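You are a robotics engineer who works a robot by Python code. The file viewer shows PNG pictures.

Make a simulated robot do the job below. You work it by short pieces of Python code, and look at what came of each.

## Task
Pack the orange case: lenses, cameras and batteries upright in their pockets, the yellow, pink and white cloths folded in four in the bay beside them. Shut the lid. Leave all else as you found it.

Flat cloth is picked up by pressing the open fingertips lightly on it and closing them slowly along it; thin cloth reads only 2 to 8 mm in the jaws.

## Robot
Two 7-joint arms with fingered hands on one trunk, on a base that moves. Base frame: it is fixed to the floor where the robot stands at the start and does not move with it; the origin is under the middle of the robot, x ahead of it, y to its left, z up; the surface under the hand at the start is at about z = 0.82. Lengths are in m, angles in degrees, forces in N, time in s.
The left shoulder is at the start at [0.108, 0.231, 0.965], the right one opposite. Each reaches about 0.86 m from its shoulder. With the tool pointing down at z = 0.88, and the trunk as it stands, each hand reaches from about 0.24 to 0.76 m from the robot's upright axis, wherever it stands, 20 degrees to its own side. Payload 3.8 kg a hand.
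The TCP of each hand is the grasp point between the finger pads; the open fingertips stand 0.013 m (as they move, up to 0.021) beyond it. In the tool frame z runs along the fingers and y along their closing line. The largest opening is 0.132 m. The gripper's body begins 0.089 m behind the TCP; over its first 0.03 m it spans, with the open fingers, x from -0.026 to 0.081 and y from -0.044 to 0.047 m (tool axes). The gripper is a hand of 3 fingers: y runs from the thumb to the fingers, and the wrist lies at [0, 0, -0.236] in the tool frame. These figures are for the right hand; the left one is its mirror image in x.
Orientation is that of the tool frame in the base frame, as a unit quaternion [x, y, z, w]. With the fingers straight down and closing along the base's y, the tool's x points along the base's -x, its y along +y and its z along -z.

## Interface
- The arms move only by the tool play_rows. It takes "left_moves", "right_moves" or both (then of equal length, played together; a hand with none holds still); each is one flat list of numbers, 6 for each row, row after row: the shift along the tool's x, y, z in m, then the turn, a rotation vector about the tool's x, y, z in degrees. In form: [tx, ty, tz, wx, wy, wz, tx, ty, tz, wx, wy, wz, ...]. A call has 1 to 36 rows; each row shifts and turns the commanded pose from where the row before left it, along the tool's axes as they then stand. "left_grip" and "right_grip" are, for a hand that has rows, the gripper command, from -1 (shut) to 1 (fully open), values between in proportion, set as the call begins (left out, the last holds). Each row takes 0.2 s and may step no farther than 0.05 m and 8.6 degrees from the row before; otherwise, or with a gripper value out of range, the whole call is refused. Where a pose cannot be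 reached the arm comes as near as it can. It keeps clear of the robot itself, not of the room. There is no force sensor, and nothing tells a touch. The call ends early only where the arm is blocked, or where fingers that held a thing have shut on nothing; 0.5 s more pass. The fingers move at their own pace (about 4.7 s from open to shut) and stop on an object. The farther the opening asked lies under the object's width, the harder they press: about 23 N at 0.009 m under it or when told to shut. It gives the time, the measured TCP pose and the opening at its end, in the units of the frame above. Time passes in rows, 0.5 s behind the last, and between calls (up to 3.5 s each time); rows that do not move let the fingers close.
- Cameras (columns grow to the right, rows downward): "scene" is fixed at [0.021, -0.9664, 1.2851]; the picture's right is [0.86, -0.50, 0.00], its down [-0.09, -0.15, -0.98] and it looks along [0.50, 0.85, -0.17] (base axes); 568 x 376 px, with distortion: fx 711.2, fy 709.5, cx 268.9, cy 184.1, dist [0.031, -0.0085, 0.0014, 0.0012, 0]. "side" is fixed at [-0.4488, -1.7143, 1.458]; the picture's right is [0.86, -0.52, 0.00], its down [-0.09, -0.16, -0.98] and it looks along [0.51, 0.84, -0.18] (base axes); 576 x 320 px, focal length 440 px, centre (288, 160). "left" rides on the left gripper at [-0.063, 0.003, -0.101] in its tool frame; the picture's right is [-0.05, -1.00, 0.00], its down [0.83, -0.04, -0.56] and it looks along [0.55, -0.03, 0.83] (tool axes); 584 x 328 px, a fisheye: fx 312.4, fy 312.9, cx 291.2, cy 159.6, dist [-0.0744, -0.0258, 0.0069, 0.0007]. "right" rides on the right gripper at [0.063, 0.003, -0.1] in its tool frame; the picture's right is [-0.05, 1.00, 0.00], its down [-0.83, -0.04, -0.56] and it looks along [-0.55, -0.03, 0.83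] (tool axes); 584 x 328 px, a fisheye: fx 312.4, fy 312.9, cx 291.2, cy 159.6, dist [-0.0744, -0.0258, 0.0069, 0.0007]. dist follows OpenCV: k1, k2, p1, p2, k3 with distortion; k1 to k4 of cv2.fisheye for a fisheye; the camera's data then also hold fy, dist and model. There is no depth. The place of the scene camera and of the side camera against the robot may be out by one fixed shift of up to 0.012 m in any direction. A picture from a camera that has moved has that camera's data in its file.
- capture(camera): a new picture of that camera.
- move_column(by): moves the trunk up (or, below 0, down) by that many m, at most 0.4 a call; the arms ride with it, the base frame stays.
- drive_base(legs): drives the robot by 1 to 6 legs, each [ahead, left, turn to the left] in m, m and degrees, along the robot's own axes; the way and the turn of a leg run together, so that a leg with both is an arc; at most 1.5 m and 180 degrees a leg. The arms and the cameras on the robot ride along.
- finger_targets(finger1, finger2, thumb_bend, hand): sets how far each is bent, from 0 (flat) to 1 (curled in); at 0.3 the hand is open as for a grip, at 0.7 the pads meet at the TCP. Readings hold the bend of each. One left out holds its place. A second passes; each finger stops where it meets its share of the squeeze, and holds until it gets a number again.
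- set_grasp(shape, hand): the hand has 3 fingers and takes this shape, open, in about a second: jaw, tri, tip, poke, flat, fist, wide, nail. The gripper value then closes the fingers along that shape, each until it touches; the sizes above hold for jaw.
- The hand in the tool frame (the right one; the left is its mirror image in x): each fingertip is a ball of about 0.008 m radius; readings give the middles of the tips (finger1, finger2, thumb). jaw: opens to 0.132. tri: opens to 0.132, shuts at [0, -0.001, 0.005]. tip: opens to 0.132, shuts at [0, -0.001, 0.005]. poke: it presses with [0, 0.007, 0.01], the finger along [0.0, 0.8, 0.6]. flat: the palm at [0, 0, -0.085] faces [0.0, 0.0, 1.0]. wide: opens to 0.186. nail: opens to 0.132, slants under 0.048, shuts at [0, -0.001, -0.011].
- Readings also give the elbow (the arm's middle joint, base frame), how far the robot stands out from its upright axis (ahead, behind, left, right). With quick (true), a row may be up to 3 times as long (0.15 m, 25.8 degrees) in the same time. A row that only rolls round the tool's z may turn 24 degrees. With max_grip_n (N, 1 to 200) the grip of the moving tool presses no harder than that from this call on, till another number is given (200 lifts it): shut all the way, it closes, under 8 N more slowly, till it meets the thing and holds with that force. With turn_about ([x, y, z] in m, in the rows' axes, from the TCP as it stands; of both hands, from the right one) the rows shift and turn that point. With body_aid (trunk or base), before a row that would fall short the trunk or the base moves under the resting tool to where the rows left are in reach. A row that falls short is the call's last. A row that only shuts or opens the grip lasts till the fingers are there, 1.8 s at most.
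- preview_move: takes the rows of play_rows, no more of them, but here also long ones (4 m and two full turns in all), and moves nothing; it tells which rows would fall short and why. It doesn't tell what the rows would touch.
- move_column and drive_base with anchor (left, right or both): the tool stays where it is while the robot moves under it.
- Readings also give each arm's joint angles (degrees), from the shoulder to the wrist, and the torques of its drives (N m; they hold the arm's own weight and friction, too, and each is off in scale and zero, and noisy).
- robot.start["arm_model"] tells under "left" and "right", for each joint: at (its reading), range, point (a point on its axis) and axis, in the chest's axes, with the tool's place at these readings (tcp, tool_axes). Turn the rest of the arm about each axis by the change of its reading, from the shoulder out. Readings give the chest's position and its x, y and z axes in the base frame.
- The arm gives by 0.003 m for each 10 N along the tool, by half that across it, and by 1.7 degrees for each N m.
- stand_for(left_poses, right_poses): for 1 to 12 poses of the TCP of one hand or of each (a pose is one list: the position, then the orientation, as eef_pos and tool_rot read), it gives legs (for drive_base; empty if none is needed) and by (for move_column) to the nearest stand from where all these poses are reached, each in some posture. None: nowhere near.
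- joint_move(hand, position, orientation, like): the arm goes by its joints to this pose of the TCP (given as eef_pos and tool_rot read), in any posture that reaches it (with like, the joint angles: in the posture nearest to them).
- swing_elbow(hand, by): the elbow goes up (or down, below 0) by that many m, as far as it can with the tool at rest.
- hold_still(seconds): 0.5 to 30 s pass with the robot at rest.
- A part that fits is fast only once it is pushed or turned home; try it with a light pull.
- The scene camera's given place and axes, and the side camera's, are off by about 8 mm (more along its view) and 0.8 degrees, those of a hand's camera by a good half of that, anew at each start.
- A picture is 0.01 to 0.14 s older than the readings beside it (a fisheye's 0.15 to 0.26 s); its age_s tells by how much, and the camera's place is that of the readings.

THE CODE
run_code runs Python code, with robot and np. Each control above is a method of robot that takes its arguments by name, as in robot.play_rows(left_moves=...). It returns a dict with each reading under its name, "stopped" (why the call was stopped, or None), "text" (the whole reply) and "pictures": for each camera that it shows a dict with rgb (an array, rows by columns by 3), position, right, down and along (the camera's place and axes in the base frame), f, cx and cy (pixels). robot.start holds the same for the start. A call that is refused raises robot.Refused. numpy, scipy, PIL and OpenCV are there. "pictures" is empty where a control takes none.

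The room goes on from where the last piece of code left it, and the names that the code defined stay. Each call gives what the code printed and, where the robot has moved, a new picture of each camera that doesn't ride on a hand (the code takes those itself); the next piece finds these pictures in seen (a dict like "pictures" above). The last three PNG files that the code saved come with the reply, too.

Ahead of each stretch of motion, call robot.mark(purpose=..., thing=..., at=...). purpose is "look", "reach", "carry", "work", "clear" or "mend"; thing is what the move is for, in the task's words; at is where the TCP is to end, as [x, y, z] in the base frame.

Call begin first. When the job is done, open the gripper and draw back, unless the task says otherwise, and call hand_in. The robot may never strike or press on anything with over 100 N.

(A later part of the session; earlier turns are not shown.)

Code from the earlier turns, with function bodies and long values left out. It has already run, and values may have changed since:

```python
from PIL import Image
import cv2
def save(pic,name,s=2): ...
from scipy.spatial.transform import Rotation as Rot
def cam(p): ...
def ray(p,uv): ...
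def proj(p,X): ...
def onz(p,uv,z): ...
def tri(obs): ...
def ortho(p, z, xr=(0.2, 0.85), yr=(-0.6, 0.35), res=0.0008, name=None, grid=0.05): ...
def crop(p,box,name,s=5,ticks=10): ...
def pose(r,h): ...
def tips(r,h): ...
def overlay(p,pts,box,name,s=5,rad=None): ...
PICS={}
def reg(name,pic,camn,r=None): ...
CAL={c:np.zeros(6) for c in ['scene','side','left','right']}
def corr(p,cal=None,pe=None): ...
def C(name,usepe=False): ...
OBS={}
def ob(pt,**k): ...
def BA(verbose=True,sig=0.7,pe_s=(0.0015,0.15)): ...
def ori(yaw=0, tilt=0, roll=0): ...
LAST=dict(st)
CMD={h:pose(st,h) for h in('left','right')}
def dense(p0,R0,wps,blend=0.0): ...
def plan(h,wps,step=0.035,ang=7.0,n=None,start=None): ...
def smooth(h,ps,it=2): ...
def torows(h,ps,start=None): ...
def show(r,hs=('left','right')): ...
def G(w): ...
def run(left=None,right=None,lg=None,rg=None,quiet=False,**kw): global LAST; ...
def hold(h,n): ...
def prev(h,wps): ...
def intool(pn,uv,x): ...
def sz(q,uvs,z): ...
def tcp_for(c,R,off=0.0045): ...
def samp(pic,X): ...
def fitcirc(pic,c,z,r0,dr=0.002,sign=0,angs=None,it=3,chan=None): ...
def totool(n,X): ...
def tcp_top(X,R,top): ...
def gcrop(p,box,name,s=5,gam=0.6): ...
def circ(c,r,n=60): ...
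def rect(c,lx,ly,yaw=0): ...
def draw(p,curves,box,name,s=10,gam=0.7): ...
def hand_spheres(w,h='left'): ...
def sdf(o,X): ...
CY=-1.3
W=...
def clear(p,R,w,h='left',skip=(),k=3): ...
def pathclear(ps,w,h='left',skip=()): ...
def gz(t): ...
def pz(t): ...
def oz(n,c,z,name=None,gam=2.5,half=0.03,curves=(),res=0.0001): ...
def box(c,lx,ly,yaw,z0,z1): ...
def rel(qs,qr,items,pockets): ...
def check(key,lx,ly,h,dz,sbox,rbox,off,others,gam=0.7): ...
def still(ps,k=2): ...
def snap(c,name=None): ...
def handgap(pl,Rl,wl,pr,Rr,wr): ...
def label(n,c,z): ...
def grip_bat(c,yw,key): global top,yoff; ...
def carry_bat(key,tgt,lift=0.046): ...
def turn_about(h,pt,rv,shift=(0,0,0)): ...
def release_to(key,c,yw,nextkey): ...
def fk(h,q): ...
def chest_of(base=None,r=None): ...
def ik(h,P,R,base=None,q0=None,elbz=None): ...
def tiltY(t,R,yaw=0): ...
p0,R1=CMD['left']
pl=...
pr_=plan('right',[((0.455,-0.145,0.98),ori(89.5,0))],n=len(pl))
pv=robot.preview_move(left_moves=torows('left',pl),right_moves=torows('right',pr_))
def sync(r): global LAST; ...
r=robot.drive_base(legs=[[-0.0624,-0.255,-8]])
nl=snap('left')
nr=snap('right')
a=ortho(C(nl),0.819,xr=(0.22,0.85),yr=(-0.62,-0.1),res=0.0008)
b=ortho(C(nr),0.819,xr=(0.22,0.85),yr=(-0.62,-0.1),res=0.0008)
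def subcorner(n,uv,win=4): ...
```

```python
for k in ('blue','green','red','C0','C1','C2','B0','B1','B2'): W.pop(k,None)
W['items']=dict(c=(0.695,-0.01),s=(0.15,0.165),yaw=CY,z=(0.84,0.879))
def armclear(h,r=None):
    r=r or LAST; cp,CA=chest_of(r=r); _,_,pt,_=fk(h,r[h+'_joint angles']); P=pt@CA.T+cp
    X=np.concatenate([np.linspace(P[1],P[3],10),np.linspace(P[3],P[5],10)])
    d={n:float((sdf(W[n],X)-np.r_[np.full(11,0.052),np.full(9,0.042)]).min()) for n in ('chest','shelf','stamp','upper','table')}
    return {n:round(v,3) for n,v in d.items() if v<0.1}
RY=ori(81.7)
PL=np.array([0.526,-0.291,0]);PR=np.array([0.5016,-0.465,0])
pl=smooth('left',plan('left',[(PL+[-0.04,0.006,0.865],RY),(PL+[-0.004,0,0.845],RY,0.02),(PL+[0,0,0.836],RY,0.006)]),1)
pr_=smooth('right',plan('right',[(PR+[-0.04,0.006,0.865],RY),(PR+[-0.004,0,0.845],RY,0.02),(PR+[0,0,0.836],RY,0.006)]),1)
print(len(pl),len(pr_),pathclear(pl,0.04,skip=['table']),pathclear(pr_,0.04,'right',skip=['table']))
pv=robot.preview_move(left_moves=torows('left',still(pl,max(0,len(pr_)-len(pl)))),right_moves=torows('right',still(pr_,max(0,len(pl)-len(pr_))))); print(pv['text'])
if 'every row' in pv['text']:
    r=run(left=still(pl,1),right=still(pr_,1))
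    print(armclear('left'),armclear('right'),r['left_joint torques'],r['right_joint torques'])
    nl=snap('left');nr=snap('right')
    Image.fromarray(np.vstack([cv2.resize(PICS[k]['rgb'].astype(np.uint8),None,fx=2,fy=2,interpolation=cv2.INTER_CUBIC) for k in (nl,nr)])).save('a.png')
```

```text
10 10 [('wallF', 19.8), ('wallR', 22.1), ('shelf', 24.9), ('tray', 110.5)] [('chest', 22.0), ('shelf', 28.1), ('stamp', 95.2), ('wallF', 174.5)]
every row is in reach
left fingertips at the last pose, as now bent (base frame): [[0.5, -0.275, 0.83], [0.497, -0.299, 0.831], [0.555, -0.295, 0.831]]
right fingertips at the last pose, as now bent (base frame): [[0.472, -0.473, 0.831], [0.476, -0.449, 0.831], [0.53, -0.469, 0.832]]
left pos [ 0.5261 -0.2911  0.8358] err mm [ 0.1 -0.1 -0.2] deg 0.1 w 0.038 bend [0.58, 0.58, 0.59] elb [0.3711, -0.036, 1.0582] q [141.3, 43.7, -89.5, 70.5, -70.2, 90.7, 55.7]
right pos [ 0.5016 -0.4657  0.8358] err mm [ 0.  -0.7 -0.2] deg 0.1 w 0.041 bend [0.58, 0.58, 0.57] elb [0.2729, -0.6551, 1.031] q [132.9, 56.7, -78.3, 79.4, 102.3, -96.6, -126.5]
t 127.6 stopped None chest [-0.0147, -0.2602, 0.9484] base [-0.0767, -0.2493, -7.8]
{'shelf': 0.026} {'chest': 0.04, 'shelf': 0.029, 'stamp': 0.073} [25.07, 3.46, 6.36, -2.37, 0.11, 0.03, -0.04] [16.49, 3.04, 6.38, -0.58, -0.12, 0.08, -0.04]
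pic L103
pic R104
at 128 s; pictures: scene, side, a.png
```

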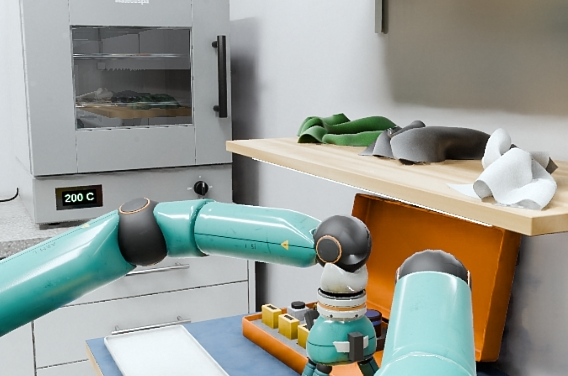

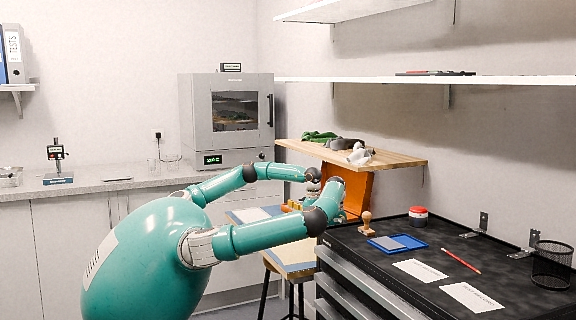

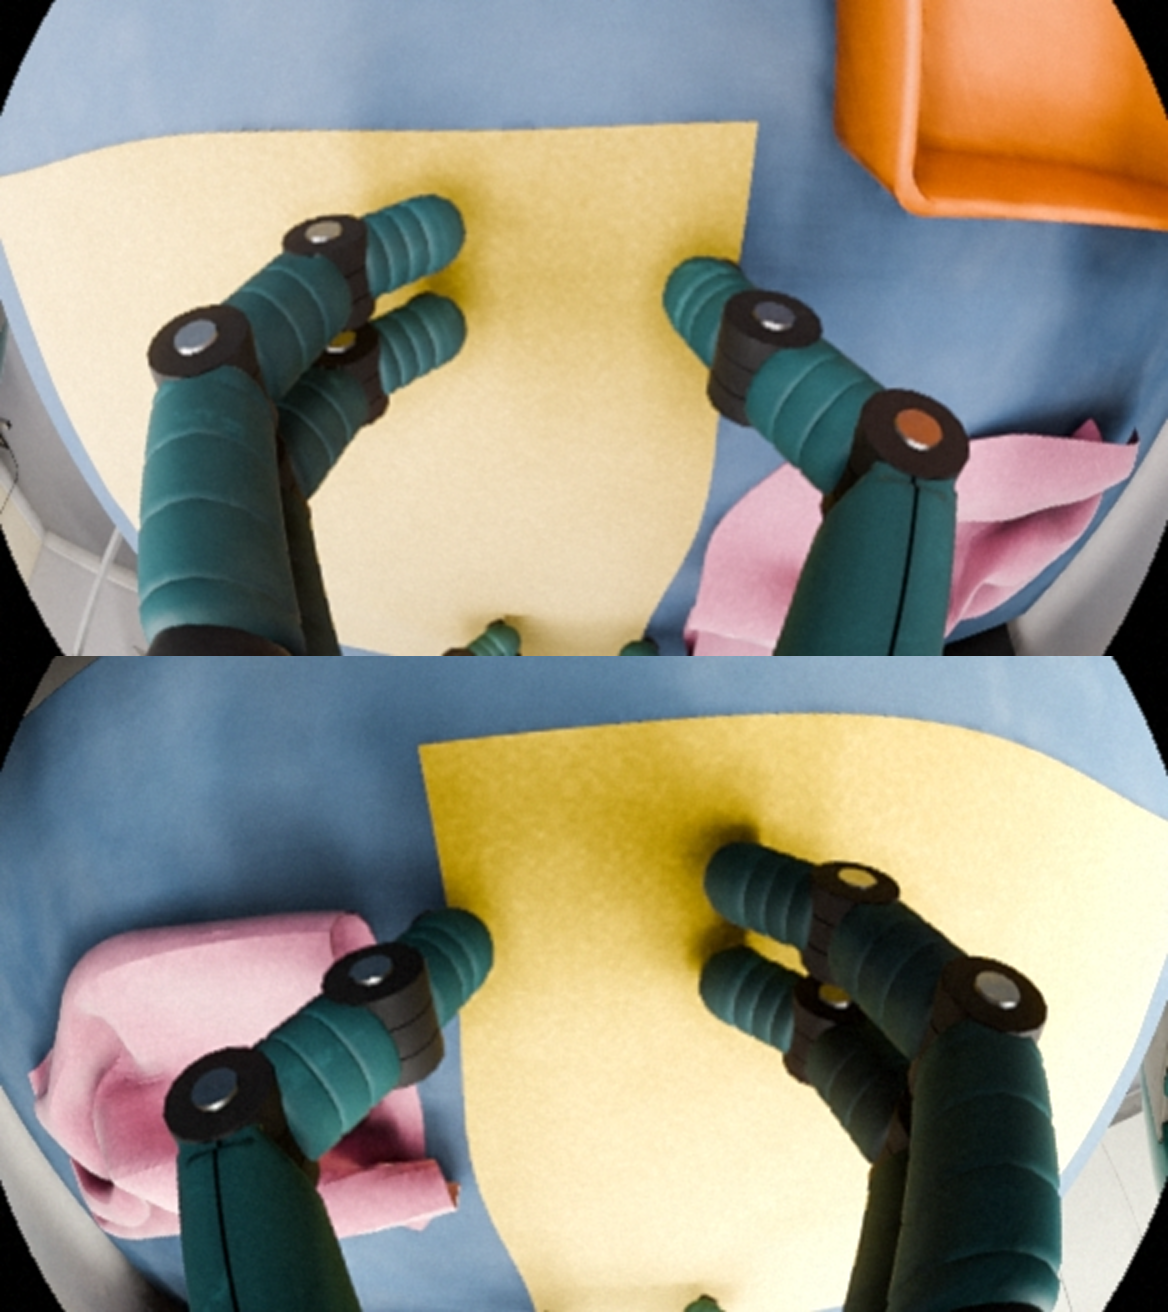

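```python
PL=PL+[-0.001,0,0];PR=PR+[-0.007,-0.001,0]
r=run(left=plan('left',[(PL+[0,0,0.833],RY),(PL+[0,0,0.828],RY)]),right=plan('right',[(PR+[0,0,0.835],RY),(PR+[0,0,0.8305],RY)]))
print(r['left_joint torques'],r['right_joint torques'],r['left_fingertips'],r['right_fingertips'])
```

```text
left pos [ 0.5247 -0.2917  0.8324] err mm [-0.3 -0.7  4.4] deg 0.2 w 0.039 bend [0.58, 0.58, 0.58] elb [0.3708, -0.035, 1.057] q [140.9, 43.7, -89.6, 71.0, -70.5, 90.2, 56.0]
right pos [ 0.4945 -0.4669  0.8342] err mm [-0.1 -0.9  3.7] deg 0.1 w 0.041 bend [0.59, 0.59, 0.57] elb [0.2691, -0.66, 1.034] q [133.4, 57.9, -79.7, 81.7, 103.2, -95.5, -125.6]
t 128.5 stopped None chest [-0.0155, -0.26, 0.949] base [-0.0768, -0.2493, -7.8]
[20.07, 2.61, 4.55, -1.83, 0.12, -0.13, -0.08] [13.93, 1.59, 4.58, -0.28, 0.02, 0.05, -0.07] [[-0.012, 0.0277, 0.0056], [0.0114, 0.028, 0.0046], [0.0, -0.0291, 0.0039]] [[0.0118, 0.0278, 0.0046], [-0.0122, 0.0272, 0.0046], [0.0001, -0.0296, 0.0043]]
at 128 s; pictures: scene, side
```

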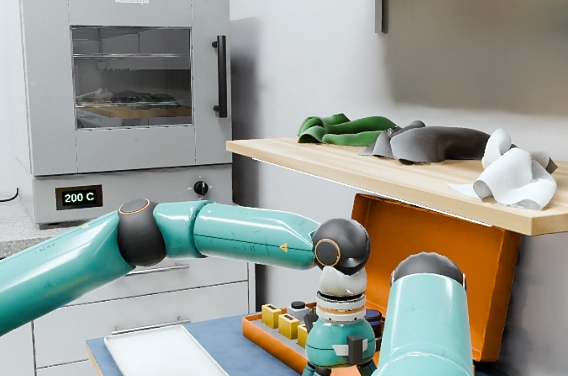

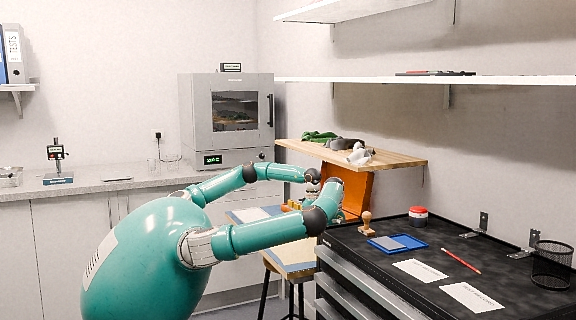

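```python
def both(name='a.png',s=2):
    nl=snap('left');nr=snap('right')
    Image.fromarray(np.vstack([cv2.resize(PICS[k]['rgb'].astype(np.uint8),None,fx=s,fy=s,interpolation=cv2.INTER_CUBIC) for k in (nl,nr)])).save(name)
    return nl,nr
robot.mark(purpose='work',thing='yellow cloth',at=list(PL+[0,0,0.831]))
r=run(left=still(plan('left',[(PL+[0,0,0.8308],RY)]),8),right=still(plan('right',[(PR+[0,0,0.8326],RY)]),8),lg=-1,rg=-1,max_grip_n=23)
print(r['left_fingertips'],r['right_fingertips'])
both()
```

```text
left pos [ 0.524  -0.2917  0.8332] err mm [-1.  -0.7  2.4] deg 0.2 w 0.0 bend [0.7, 0.7, 0.7] elb [0.3708, -0.035, 1.057] q [141.0, 43.8, -89.5, 71.2, -70.4, 90.2, 56.1]
right pos [ 0.4938 -0.4658  0.8336] err mm [-0.8  0.2  1. ] deg 0.1 w 0.0 bend [0.71, 0.72, 0.7] elb [0.2691, -0.66, 1.034] q [133.4, 58.0, -79.6, 82.0, 103.2, -95.5, -125.4]
t 130.8 stopped None chest [-0.0153, -0.2601, 0.9488] base [-0.0768, -0.2493, -7.8]
[[-0.0118, 0.008, 0.0059], [0.0122, 0.0087, 0.0051], [-0.0001, -0.0073, 0.0055]] [[0.0116, 0.0062, 0.0042], [-0.0126, 0.0027, 0.0041], [-0.0001, -0.0006, 0.0019]]
pic L105
pic R106
at 131 s; pictures: scene, side, a.png
```

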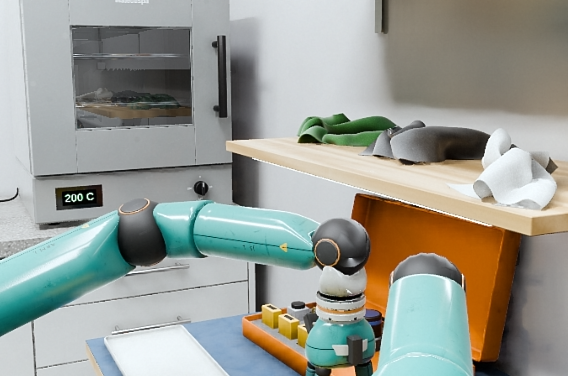

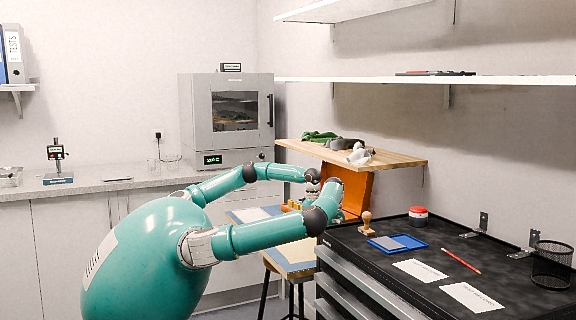

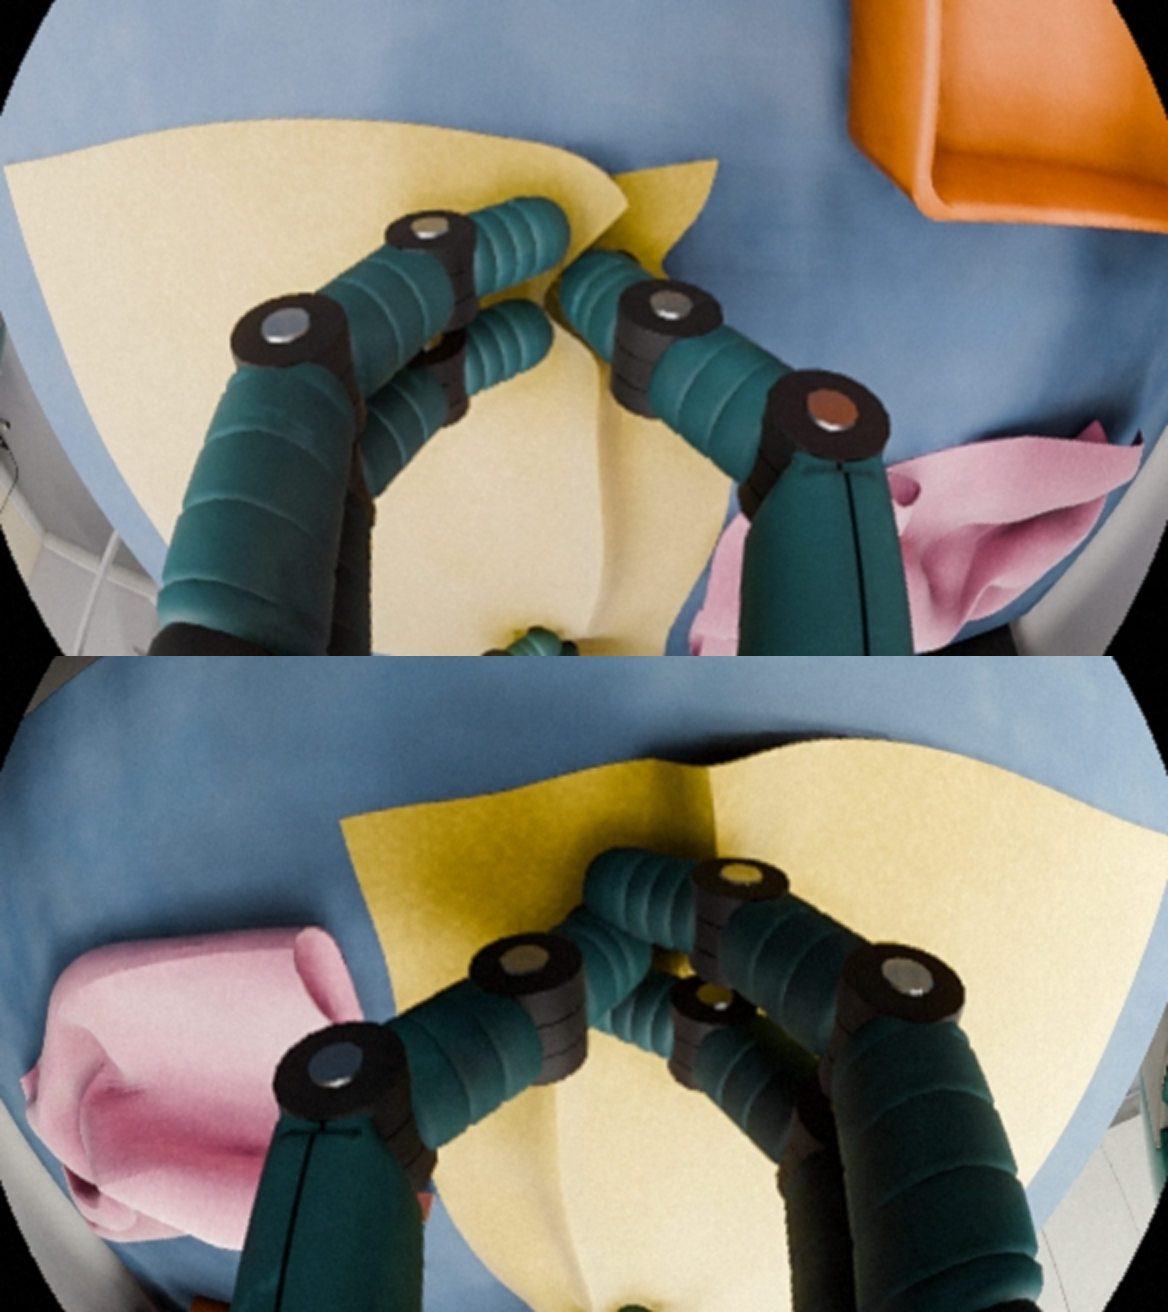

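```python
def orthos(ns,z=0.82,xr=(0.25,0.62),yr=(-0.56,-0.18),res=0.0006,name='a.png',grid=0.05):
    Image.fromarray(np.hstack([ortho(C(n),z,xr=xr,yr=yr,res=res,grid=grid) for n in ns])).save(name)
orthos(['L105','R106'])
print(onz(C('R106'),[(170.5,82)],0.822),onz(C('R104'),[(209.5,44.5)],0.822),onz(C('L105'),[(358.5,80),(2,83)],0.82))
```

```text
[[ 0.5397 -0.4985  0.822 ]] [[ 0.5282 -0.5078  0.822 ]] [[ 0.5575 -0.2703  0.82  ]
 [ 0.3462 -0.2278  0.82  ]]
at 131 s; pictures: a.png
```

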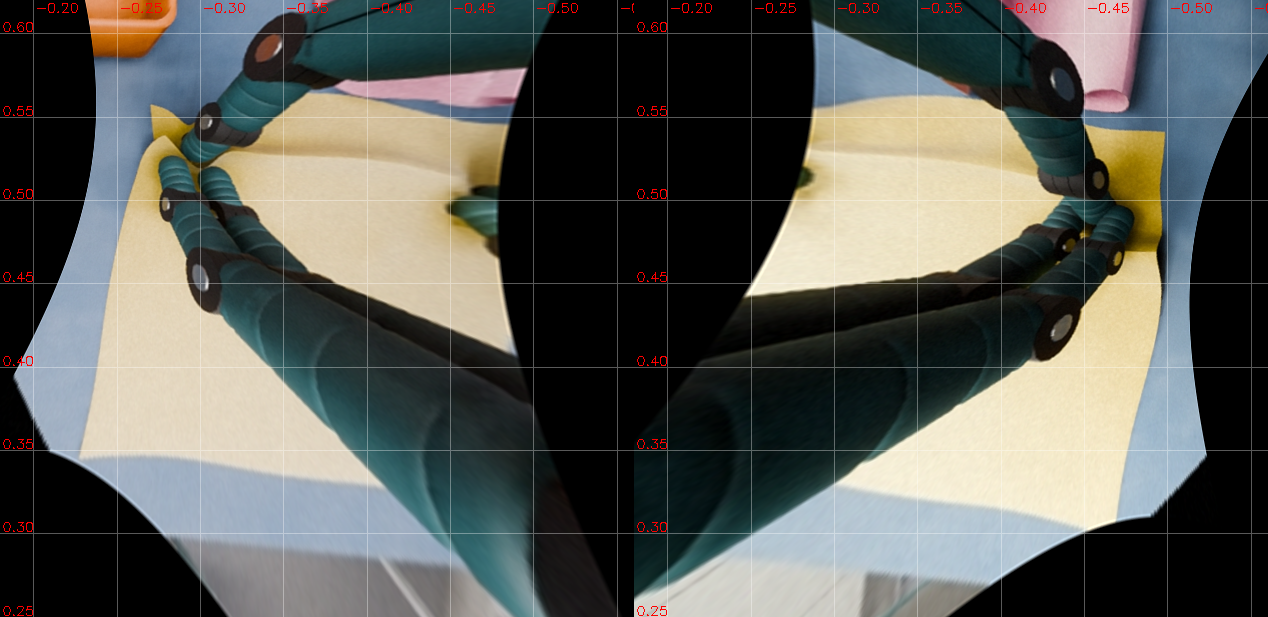

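```python
RYr=RY*Rot.from_euler('x',-2,degrees=True)
PR=np.array([0.505,-0.459,0])
robot.mark(purpose='mend',thing='yellow cloth',at=list(PR+[0,0,0.831]))
p0=CMD['right'][0]
r=run(right=plan('right',[(p0+[0,0,0.008],RY)]),quiet=True)
r=run(right=plan('right',[(PR+[0,0,0.842],RYr)],n=7),rg=G(0.04),quiet=True); print(r['right_grip_width'])
r=run(right=plan('right',[(PR+[0,0,0.8317],RYr,0.006)]))
print(r['right_fingertips'])
nr=snap('right');save(PICS[nr],'a.png',2)
```

```text
0.0405
right pos [ 0.5052 -0.4595  0.8345] err mm [ 0.2 -0.5  2.8] deg 0.2 w 0.0408 bend [0.58, 0.58, 0.57] elb [0.28, -0.6431, 1.0309] q [133.3, 54.3, -79.2, 75.5, 103.6, -97.7, -127.9]
t 134.7 stopped None chest [-0.0151, -0.2601, 0.9489] base [-0.0767, -0.2493, -7.8]
[[0.0114, 0.0284, 0.005], [-0.0127, 0.0281, 0.0062], [-0.0002, -0.0297, 0.0038]]
pic R107
at 135 s; pictures: scene, side, a.png
```

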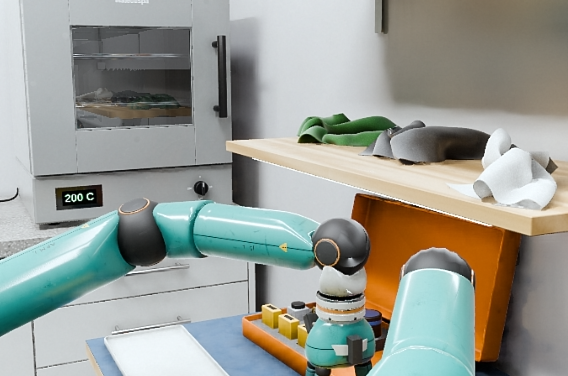

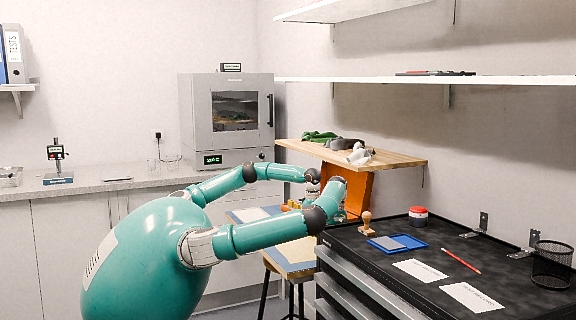

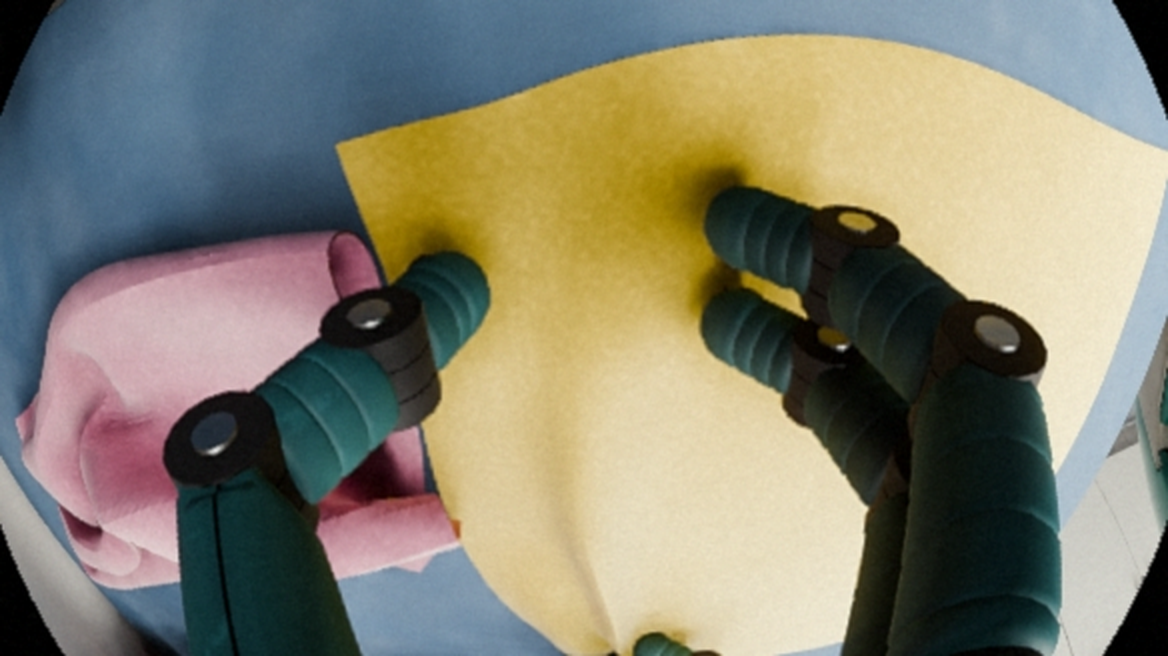

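```python
r=run(right=plan('right',[(PR+[0,0,0.8308],RYr)],n=8),rg=-1,max_grip_n=23)
print(r['right_fingertips'],r['left_fingertips'])
nl,nr=both()
orthos([nl,nr],name='b.png')
```

```text
right pos [ 0.5045 -0.4587  0.8336] err mm [-0.5  0.3  2.8] deg 0.2 w 0.0055 bend [0.74, 0.74, 0.64] elb [0.2799, -0.6438, 1.0301] q [133.2, 54.4, -79.1, 75.9, 103.5, -97.4, -127.7]
t 138.8 stopped None chest [-0.0152, -0.2601, 0.9489] base [-0.0767, -0.2493, -7.8]
[[0.0116, -0.0016, 0.0027], [-0.0124, 0.0003, 0.0032], [-0.0001, -0.0165, 0.0018]] [[-0.012, 0.0063, 0.005], [0.0121, 0.006, 0.0039], [-0.0002, -0.0036, 0.0025]]
pic L108
pic R109
at 139 s; pictures: scene, side, a.png, b.png
```

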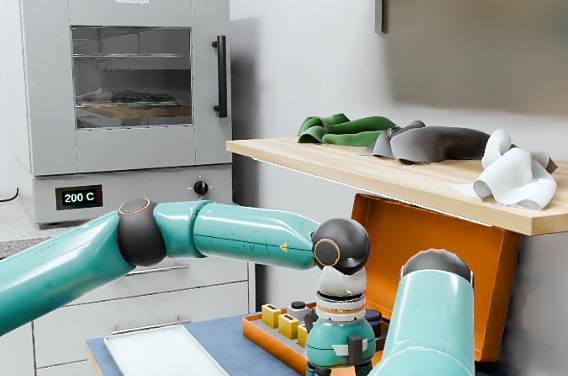

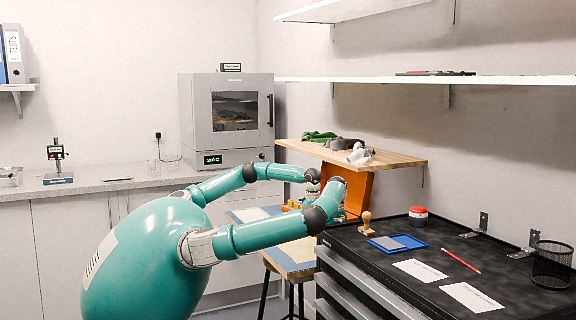

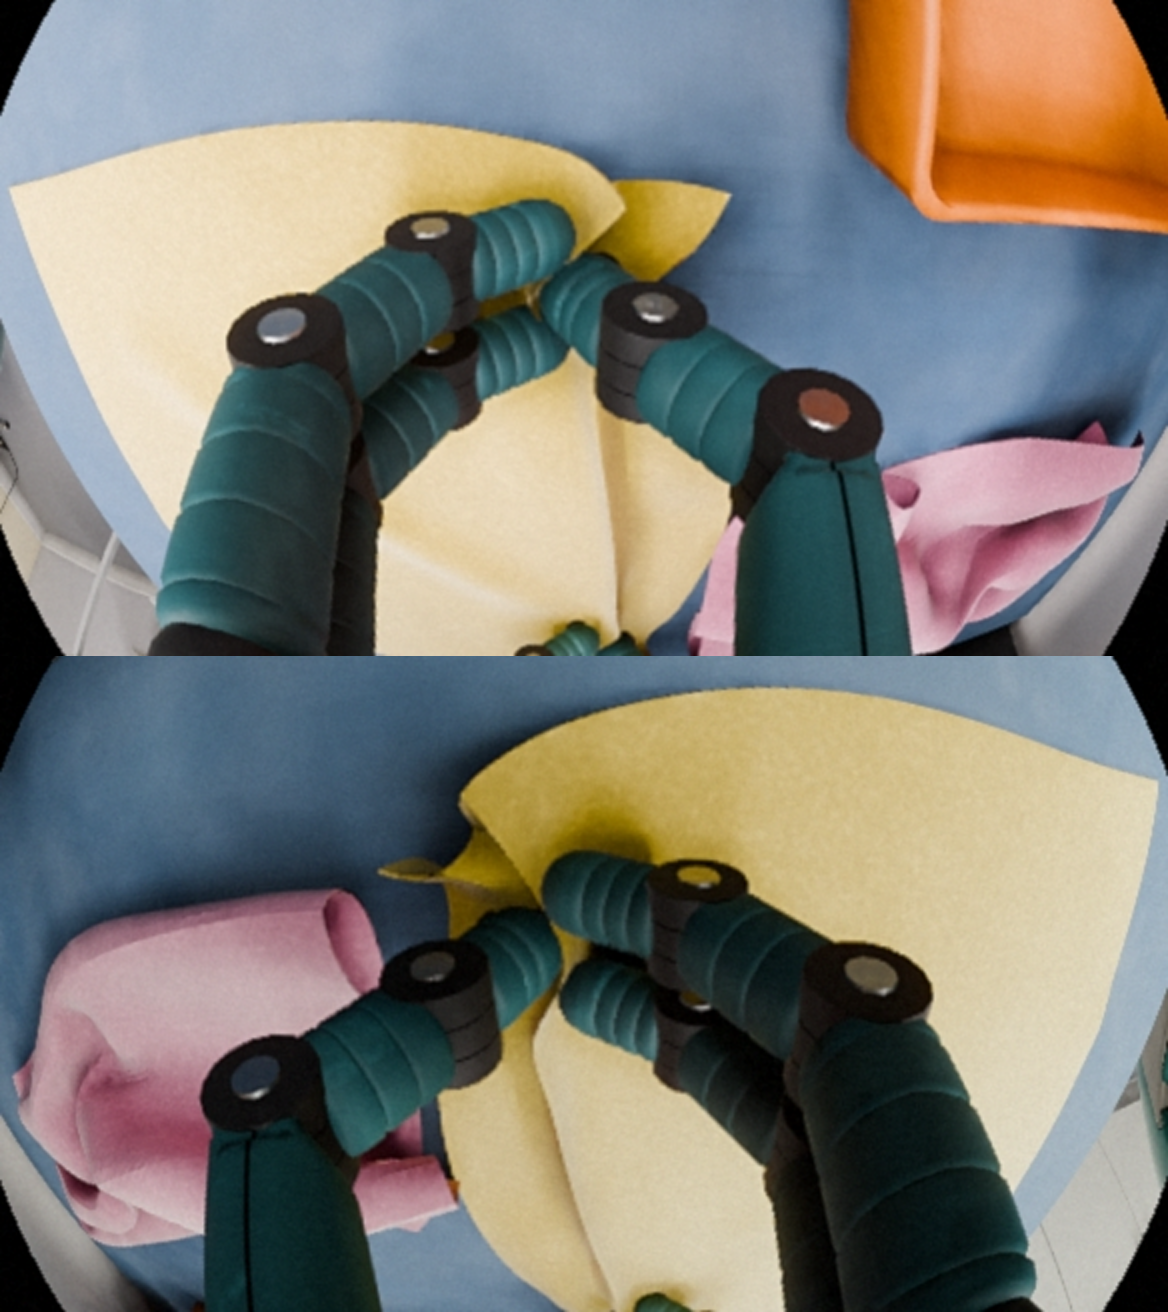

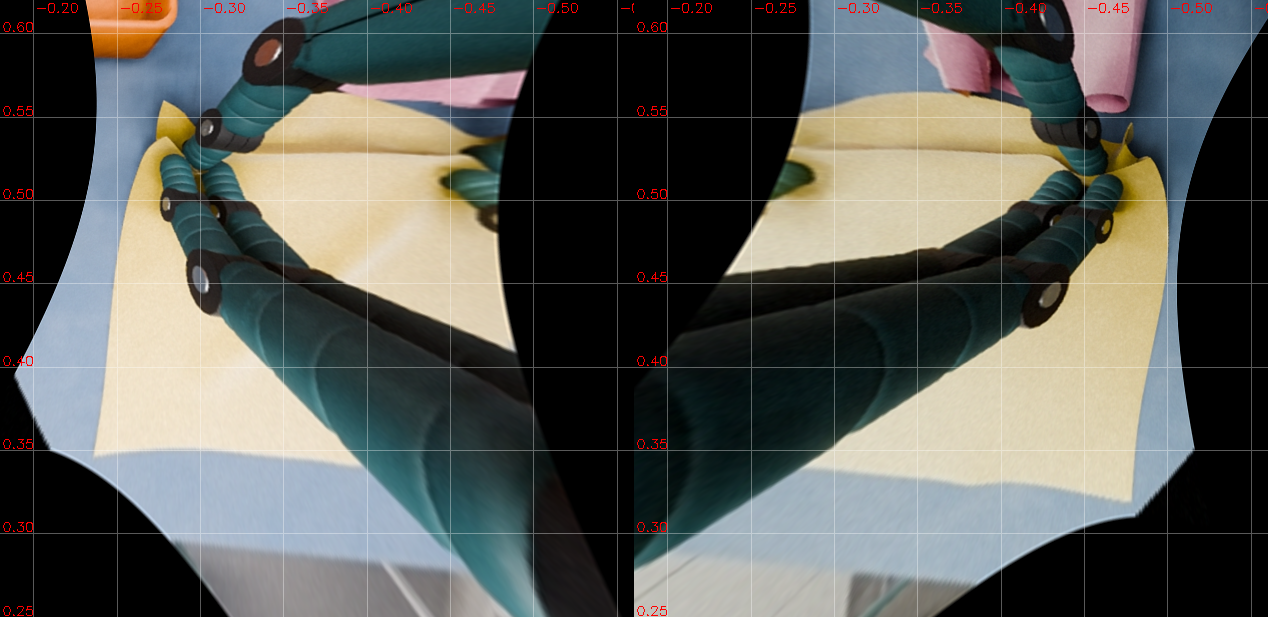

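```python
U=np.array([-0.9936,0.113,0])
def arc(h,P0,R0,pts,u=U,yaw=-6.5,step=0.012):
    return smooth(h,plan(h,[(P0+u*s+[0,0,z],tiltY(t,R0,yaw),step) for s,z,t in pts],ang=4),1)
PL0=np.array([0.524,-0.2915,0.833]);PR0=np.array([0.5045,-0.459,0.8336])
A1=[(0.004,0.016,4),(0.025,0.048,11),(0.068,0.066,20)]
pl=arc('left',PL0,RY,A1);pr_=arc('right',PR0,RY,A1)
print(len(pl),len(pr_),pathclear(pl,0.0,skip=['table']),pathclear(pr_,0.0,'right',skip=['table']))
robot.mark(purpose='work',thing='yellow cloth',at=list(PL0+U*0.14+[0,0,0.02]))
r=run(left=still(pl,1),right=still(pr_,1))
print(r['right_fingertips'],r['left_fingertips'],armclear('right'))
nl,nr=both(); d=snap('side'); crop(PICS[d],(230,170,360,290),'b.png',8)
```

```text
10 10 [('wallF', 28.5), ('wallR', 30.5), ('shelf', 32.6), ('tray', 115.3)] [('chest', 28.5), ('shelf', 30.0), ('stamp', 101.9), ('wallF', 171.9)]
left pos [ 0.4565 -0.2845  0.8993] err mm [ 0.1 -0.7  0.3] deg 0.2 w 0.0 bend [0.71, 0.71, 0.7] elb [0.3381, 0.0211, 1.1189] q [153.2, 55.1, -89.4, 104.6, -80.3, 84.5, 80.4]
right pos [ 0.4371 -0.4513  0.8993] err mm [ 0.2  0.  -0.3] deg 0.3 w 0.0032 bend [0.74, 0.74, 0.65] elb [0.222, -0.7038, 1.0709] q [140.6, 69.5, -75.2, 112.0, 95.0, -91.9, -105.6]
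t 141.5 stopped None chest [-0.0144, -0.2602, 0.9474] base [-0.0767, -0.2493, -7.8]
[[0.0125, -0.0025, 0.003], [-0.0114, -0.0019, 0.0038], [-0.0005, -0.0153, 0.0021]] [[-0.012, 0.0063, 0.005], [0.0121, 0.006, 0.0039], [-0.0002, -0.0036, 0.0025]] {}
pic L110
pic R111
pic D112
at 141 s; pictures: scene, side, a.png, b.png
```

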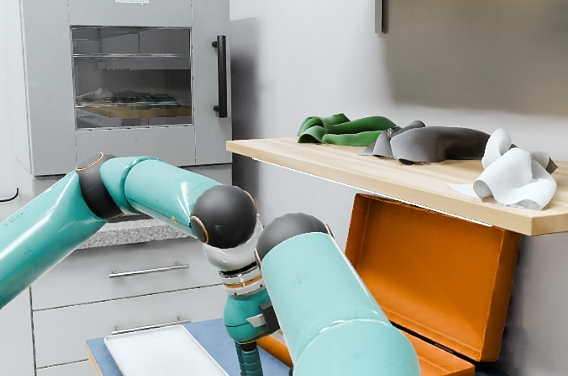

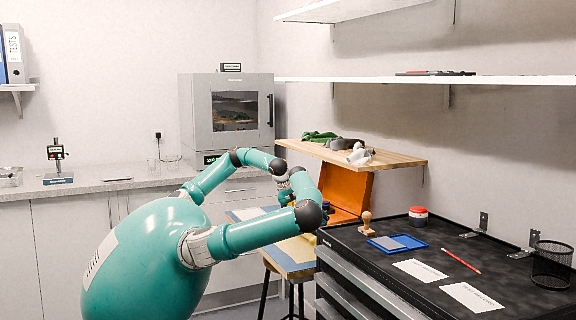

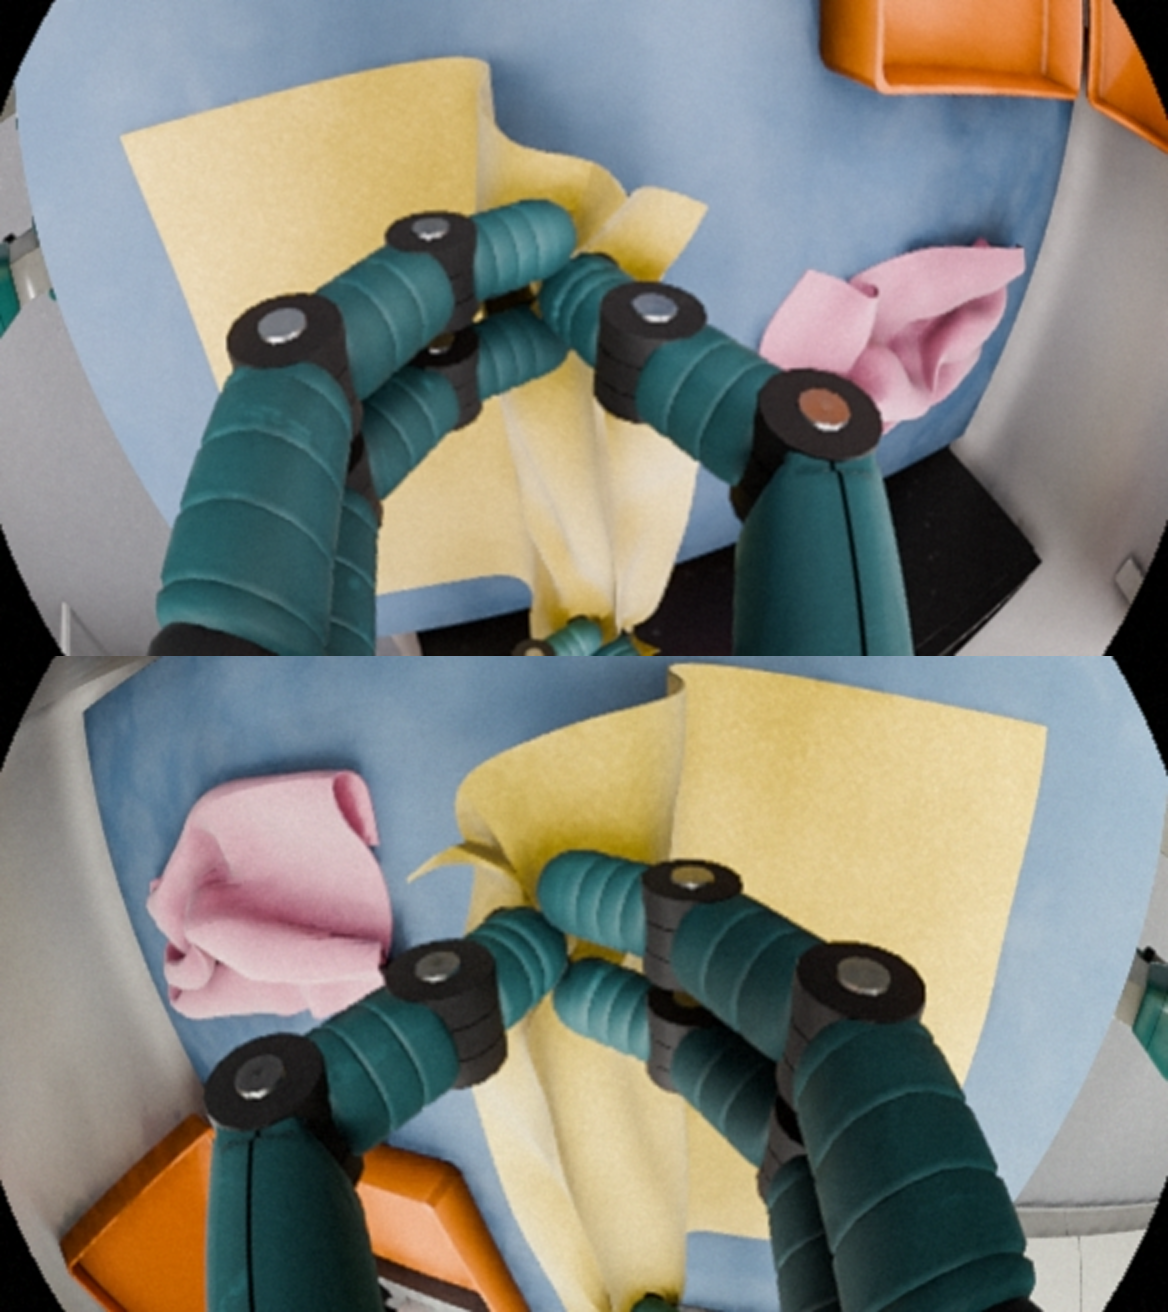

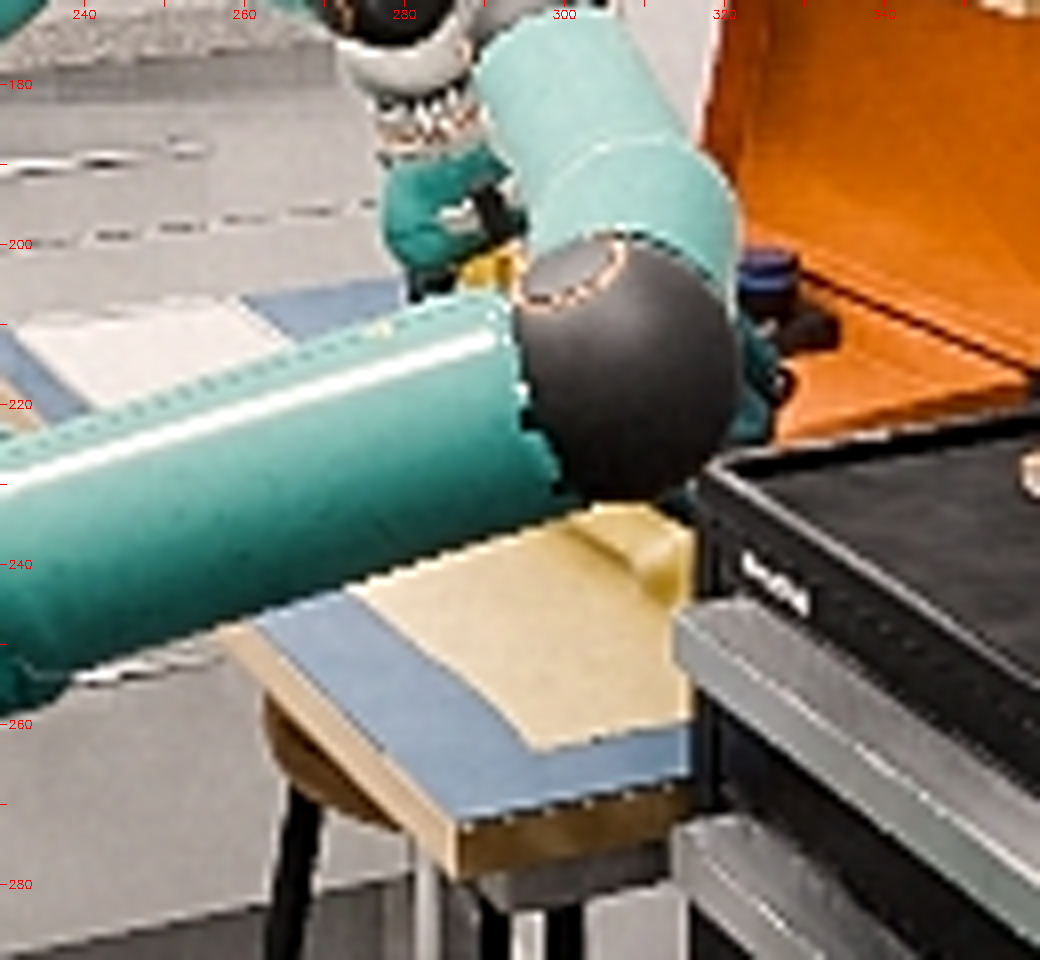

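```python
print(onz(C('L110'),[(60.5,68)],0.82),onz(C('R111'),[(523.5,35.5)],0.82))
for T in (35,42,48):
    A2=[(0.11,0.05,(20+T)/2+3),(0.14,0.027,T)]
    pl=arc('left',PL0,RY,A2);pr_=arc('right',PR0,RY,A2)
    print(T,robot.preview_move(left_moves=torows('left',pl),right_moves=torows('right',pr_))['text'],pathclear(pl[-1:],0.0),pathclear(pl[-1:],0.03))
orthos(['L110','R111'])
```

```text
[[ 0.3475 -0.2375  0.82  ]] [[ 0.3233 -0.4817  0.82  ]]
35 every row is in reach
left fingertips at the last pose, as now bent (base frame): [[0.385, -0.264, 0.853], [0.381, -0.287, 0.853], [0.39, -0.276, 0.86]]
right fingertips at the last pose, as now bent (base frame): [[0.368, -0.456, 0.859], [0.371, -0.432, 0.858], [0.379, -0.445, 0.867]] [('table', 25.1), ('tray', 110.0), ('wallF', 180.1), ('wallR', 181.2)] [('table', 16.5), ('tray', 108.9), ('wallF', 169.8), ('wallR', 170.9)]
42 right hand would fall short: row 8 (row 8: joint 4 at its end (1 is at the shoulder); short by 0.01 m and 2.0 degrees; another posture of the arm reaches the last pose; with body_aid the robot looks for a place from which the rows are in reach)
left fingertips at the last pose, as now bent (base frame): [[0.386, -0.264, 0.853], [0.382, -0.287, 0.853], [0.39, -0.276, 0.86]]
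right fingertips at the last pose, as now bent (base frame): [[0.368, -0.456, 0.86], [0.371, -0.432, 0.859], [0.378, -0.445, 0.869]] [('table', 23.1), ('tray', 104.4), ('wallF', 181.6), ('wallR', 182.8)] [('table', 14.6), ('tray', 104.4), ('wallF', 171.3), ('wallR', 172.5)]
48 right hand would fall short: row 8, 9 (row 8: joint 4 at its end (1 is at the shoulder); short by 0.008 m and 2.0 degrees; another posture of the arm reaches the last pose; with body_aid the robot looks for a place from which the rows are in reach)
left fingertips at the last pose, as now bent (base frame): [[0.386, -0.264, 0.853], [0.382, -0.287, 0.853], [0.39, -0.276, 0.861]]
right fingertips at the last pose, as now bent (base frame): [[0.368, -0.456, 0.86], [0.371, -0.432, 0.859], [0.377, -0.445, 0.87]] [('table', 20.2), ('tray', 98.0), ('wallF', 182.0), ('wallR', 183.1)] [('table', 13.3), ('tray', 98.0), ('wallF', 172.9), ('wallR', 174.0)]
at 141 s; pictures: scene, side, a.png
```

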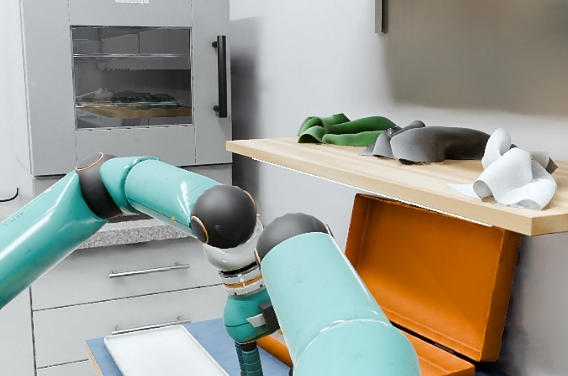

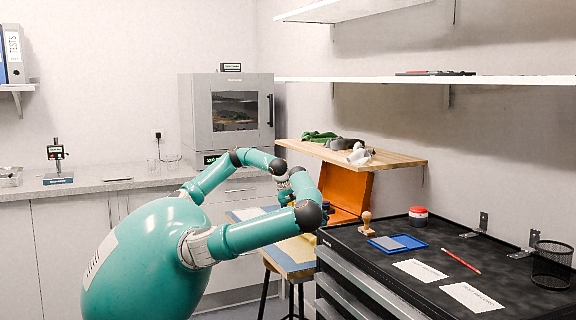

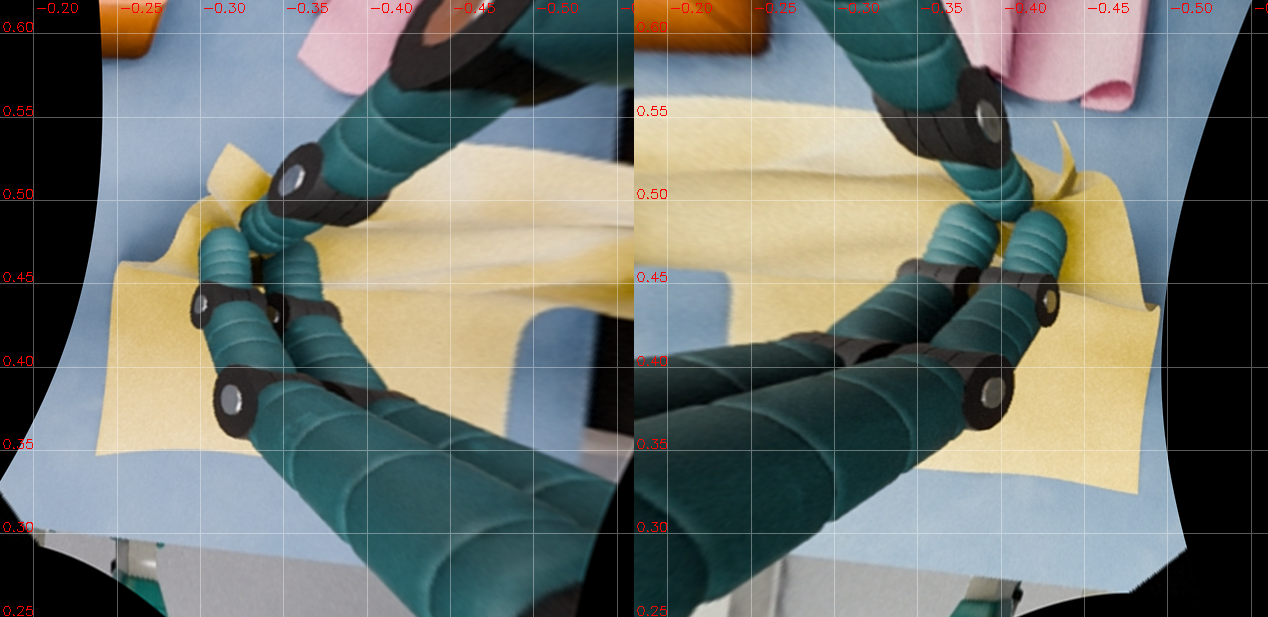

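```python
pl=arc('left',PL0+[0,0.001,0],RY,[(0.108,0.047,30),(0.129,0.016,37)])
pr_=arc('right',PR0+[0,-0.002,0],RY,[(0.112,0.045,30),(0.135,0.013,37)])
pv=robot.preview_move(left_moves=torows('left',still(pl,max(0,len(pr_)-len(pl)))),right_moves=torows('right',still(pr_,max(0,len(pl)-len(pr_))))); print(pv['text'])
if 'every row' in pv['text']:
    r=run(left=still(pl,1),right=still(pr_,1))
    print(armclear('right'))
    nl,nr=both('a.png')
    r=run(left=hold('left',5),right=hold('right',5),lg=G(0.028),rg=G(0.028))
    nl,nr=both('b.png')
```

```text
every row is in reach
left fingertips at the last pose, as now bent (base frame): [[0.396, -0.264, 0.841], [0.392, -0.287, 0.842], [0.401, -0.277, 0.849]]
right fingertips at the last pose, as now bent (base frame): [[0.373, -0.458, 0.845], [0.376, -0.435, 0.844], [0.383, -0.448, 0.854]]
left pos [ 0.3956 -0.2768  0.8492] err mm [-0.2 -0.9  0.2] deg 0.2 w 0.0 bend [0.71, 0.71, 0.7] elb [0.3461, 0.017, 1.1062] q [150.2, 54.0, -89.1, 132.5, -102.9, 87.5, 111.1]
right pos [ 0.3704 -0.4453  0.846 ] err mm [ 0.   0.4 -0.6] deg 0.3 w 0.0013 bend [0.74, 0.74, 0.65] elb [0.205, -0.7259, 1.059] q [137.8, 74.4, -78.4, 143.5, 74.1, -89.2, -78.7]
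t 143.9 stopped None chest [-0.0145, -0.2602, 0.9475] base [-0.0767, -0.2493, -7.8]
{}
pic L113
pic R114
left pos [ 0.3952 -0.2763  0.8489] err mm [-0.6 -0.4 -0.1] deg 0.3 w 0.0305 bend [0.61, 0.61, 0.61] elb [0.3461, 0.017, 1.1062] q [150.2, 54.1, -89.1, 132.6, -102.8, 87.5, 111.1]
right pos [ 0.3703 -0.4461  0.8462] err mm [-0.1 -0.4 -0.4] deg 0.4 w 0.027 bend [0.61, 0.61, 0.62] elb [0.205, -0.7259, 1.059] q [137.8, 74.5, -78.4, 143.5, 74.2, -89.3, -78.7]
t 146.9 stopped None chest [-0.0145, -0.2602, 0.9475] base [-0.0768, -0.2493, -7.8]
pic L115
pic R116
at 147 s; pictures: scene, side, a.png, b.png
```

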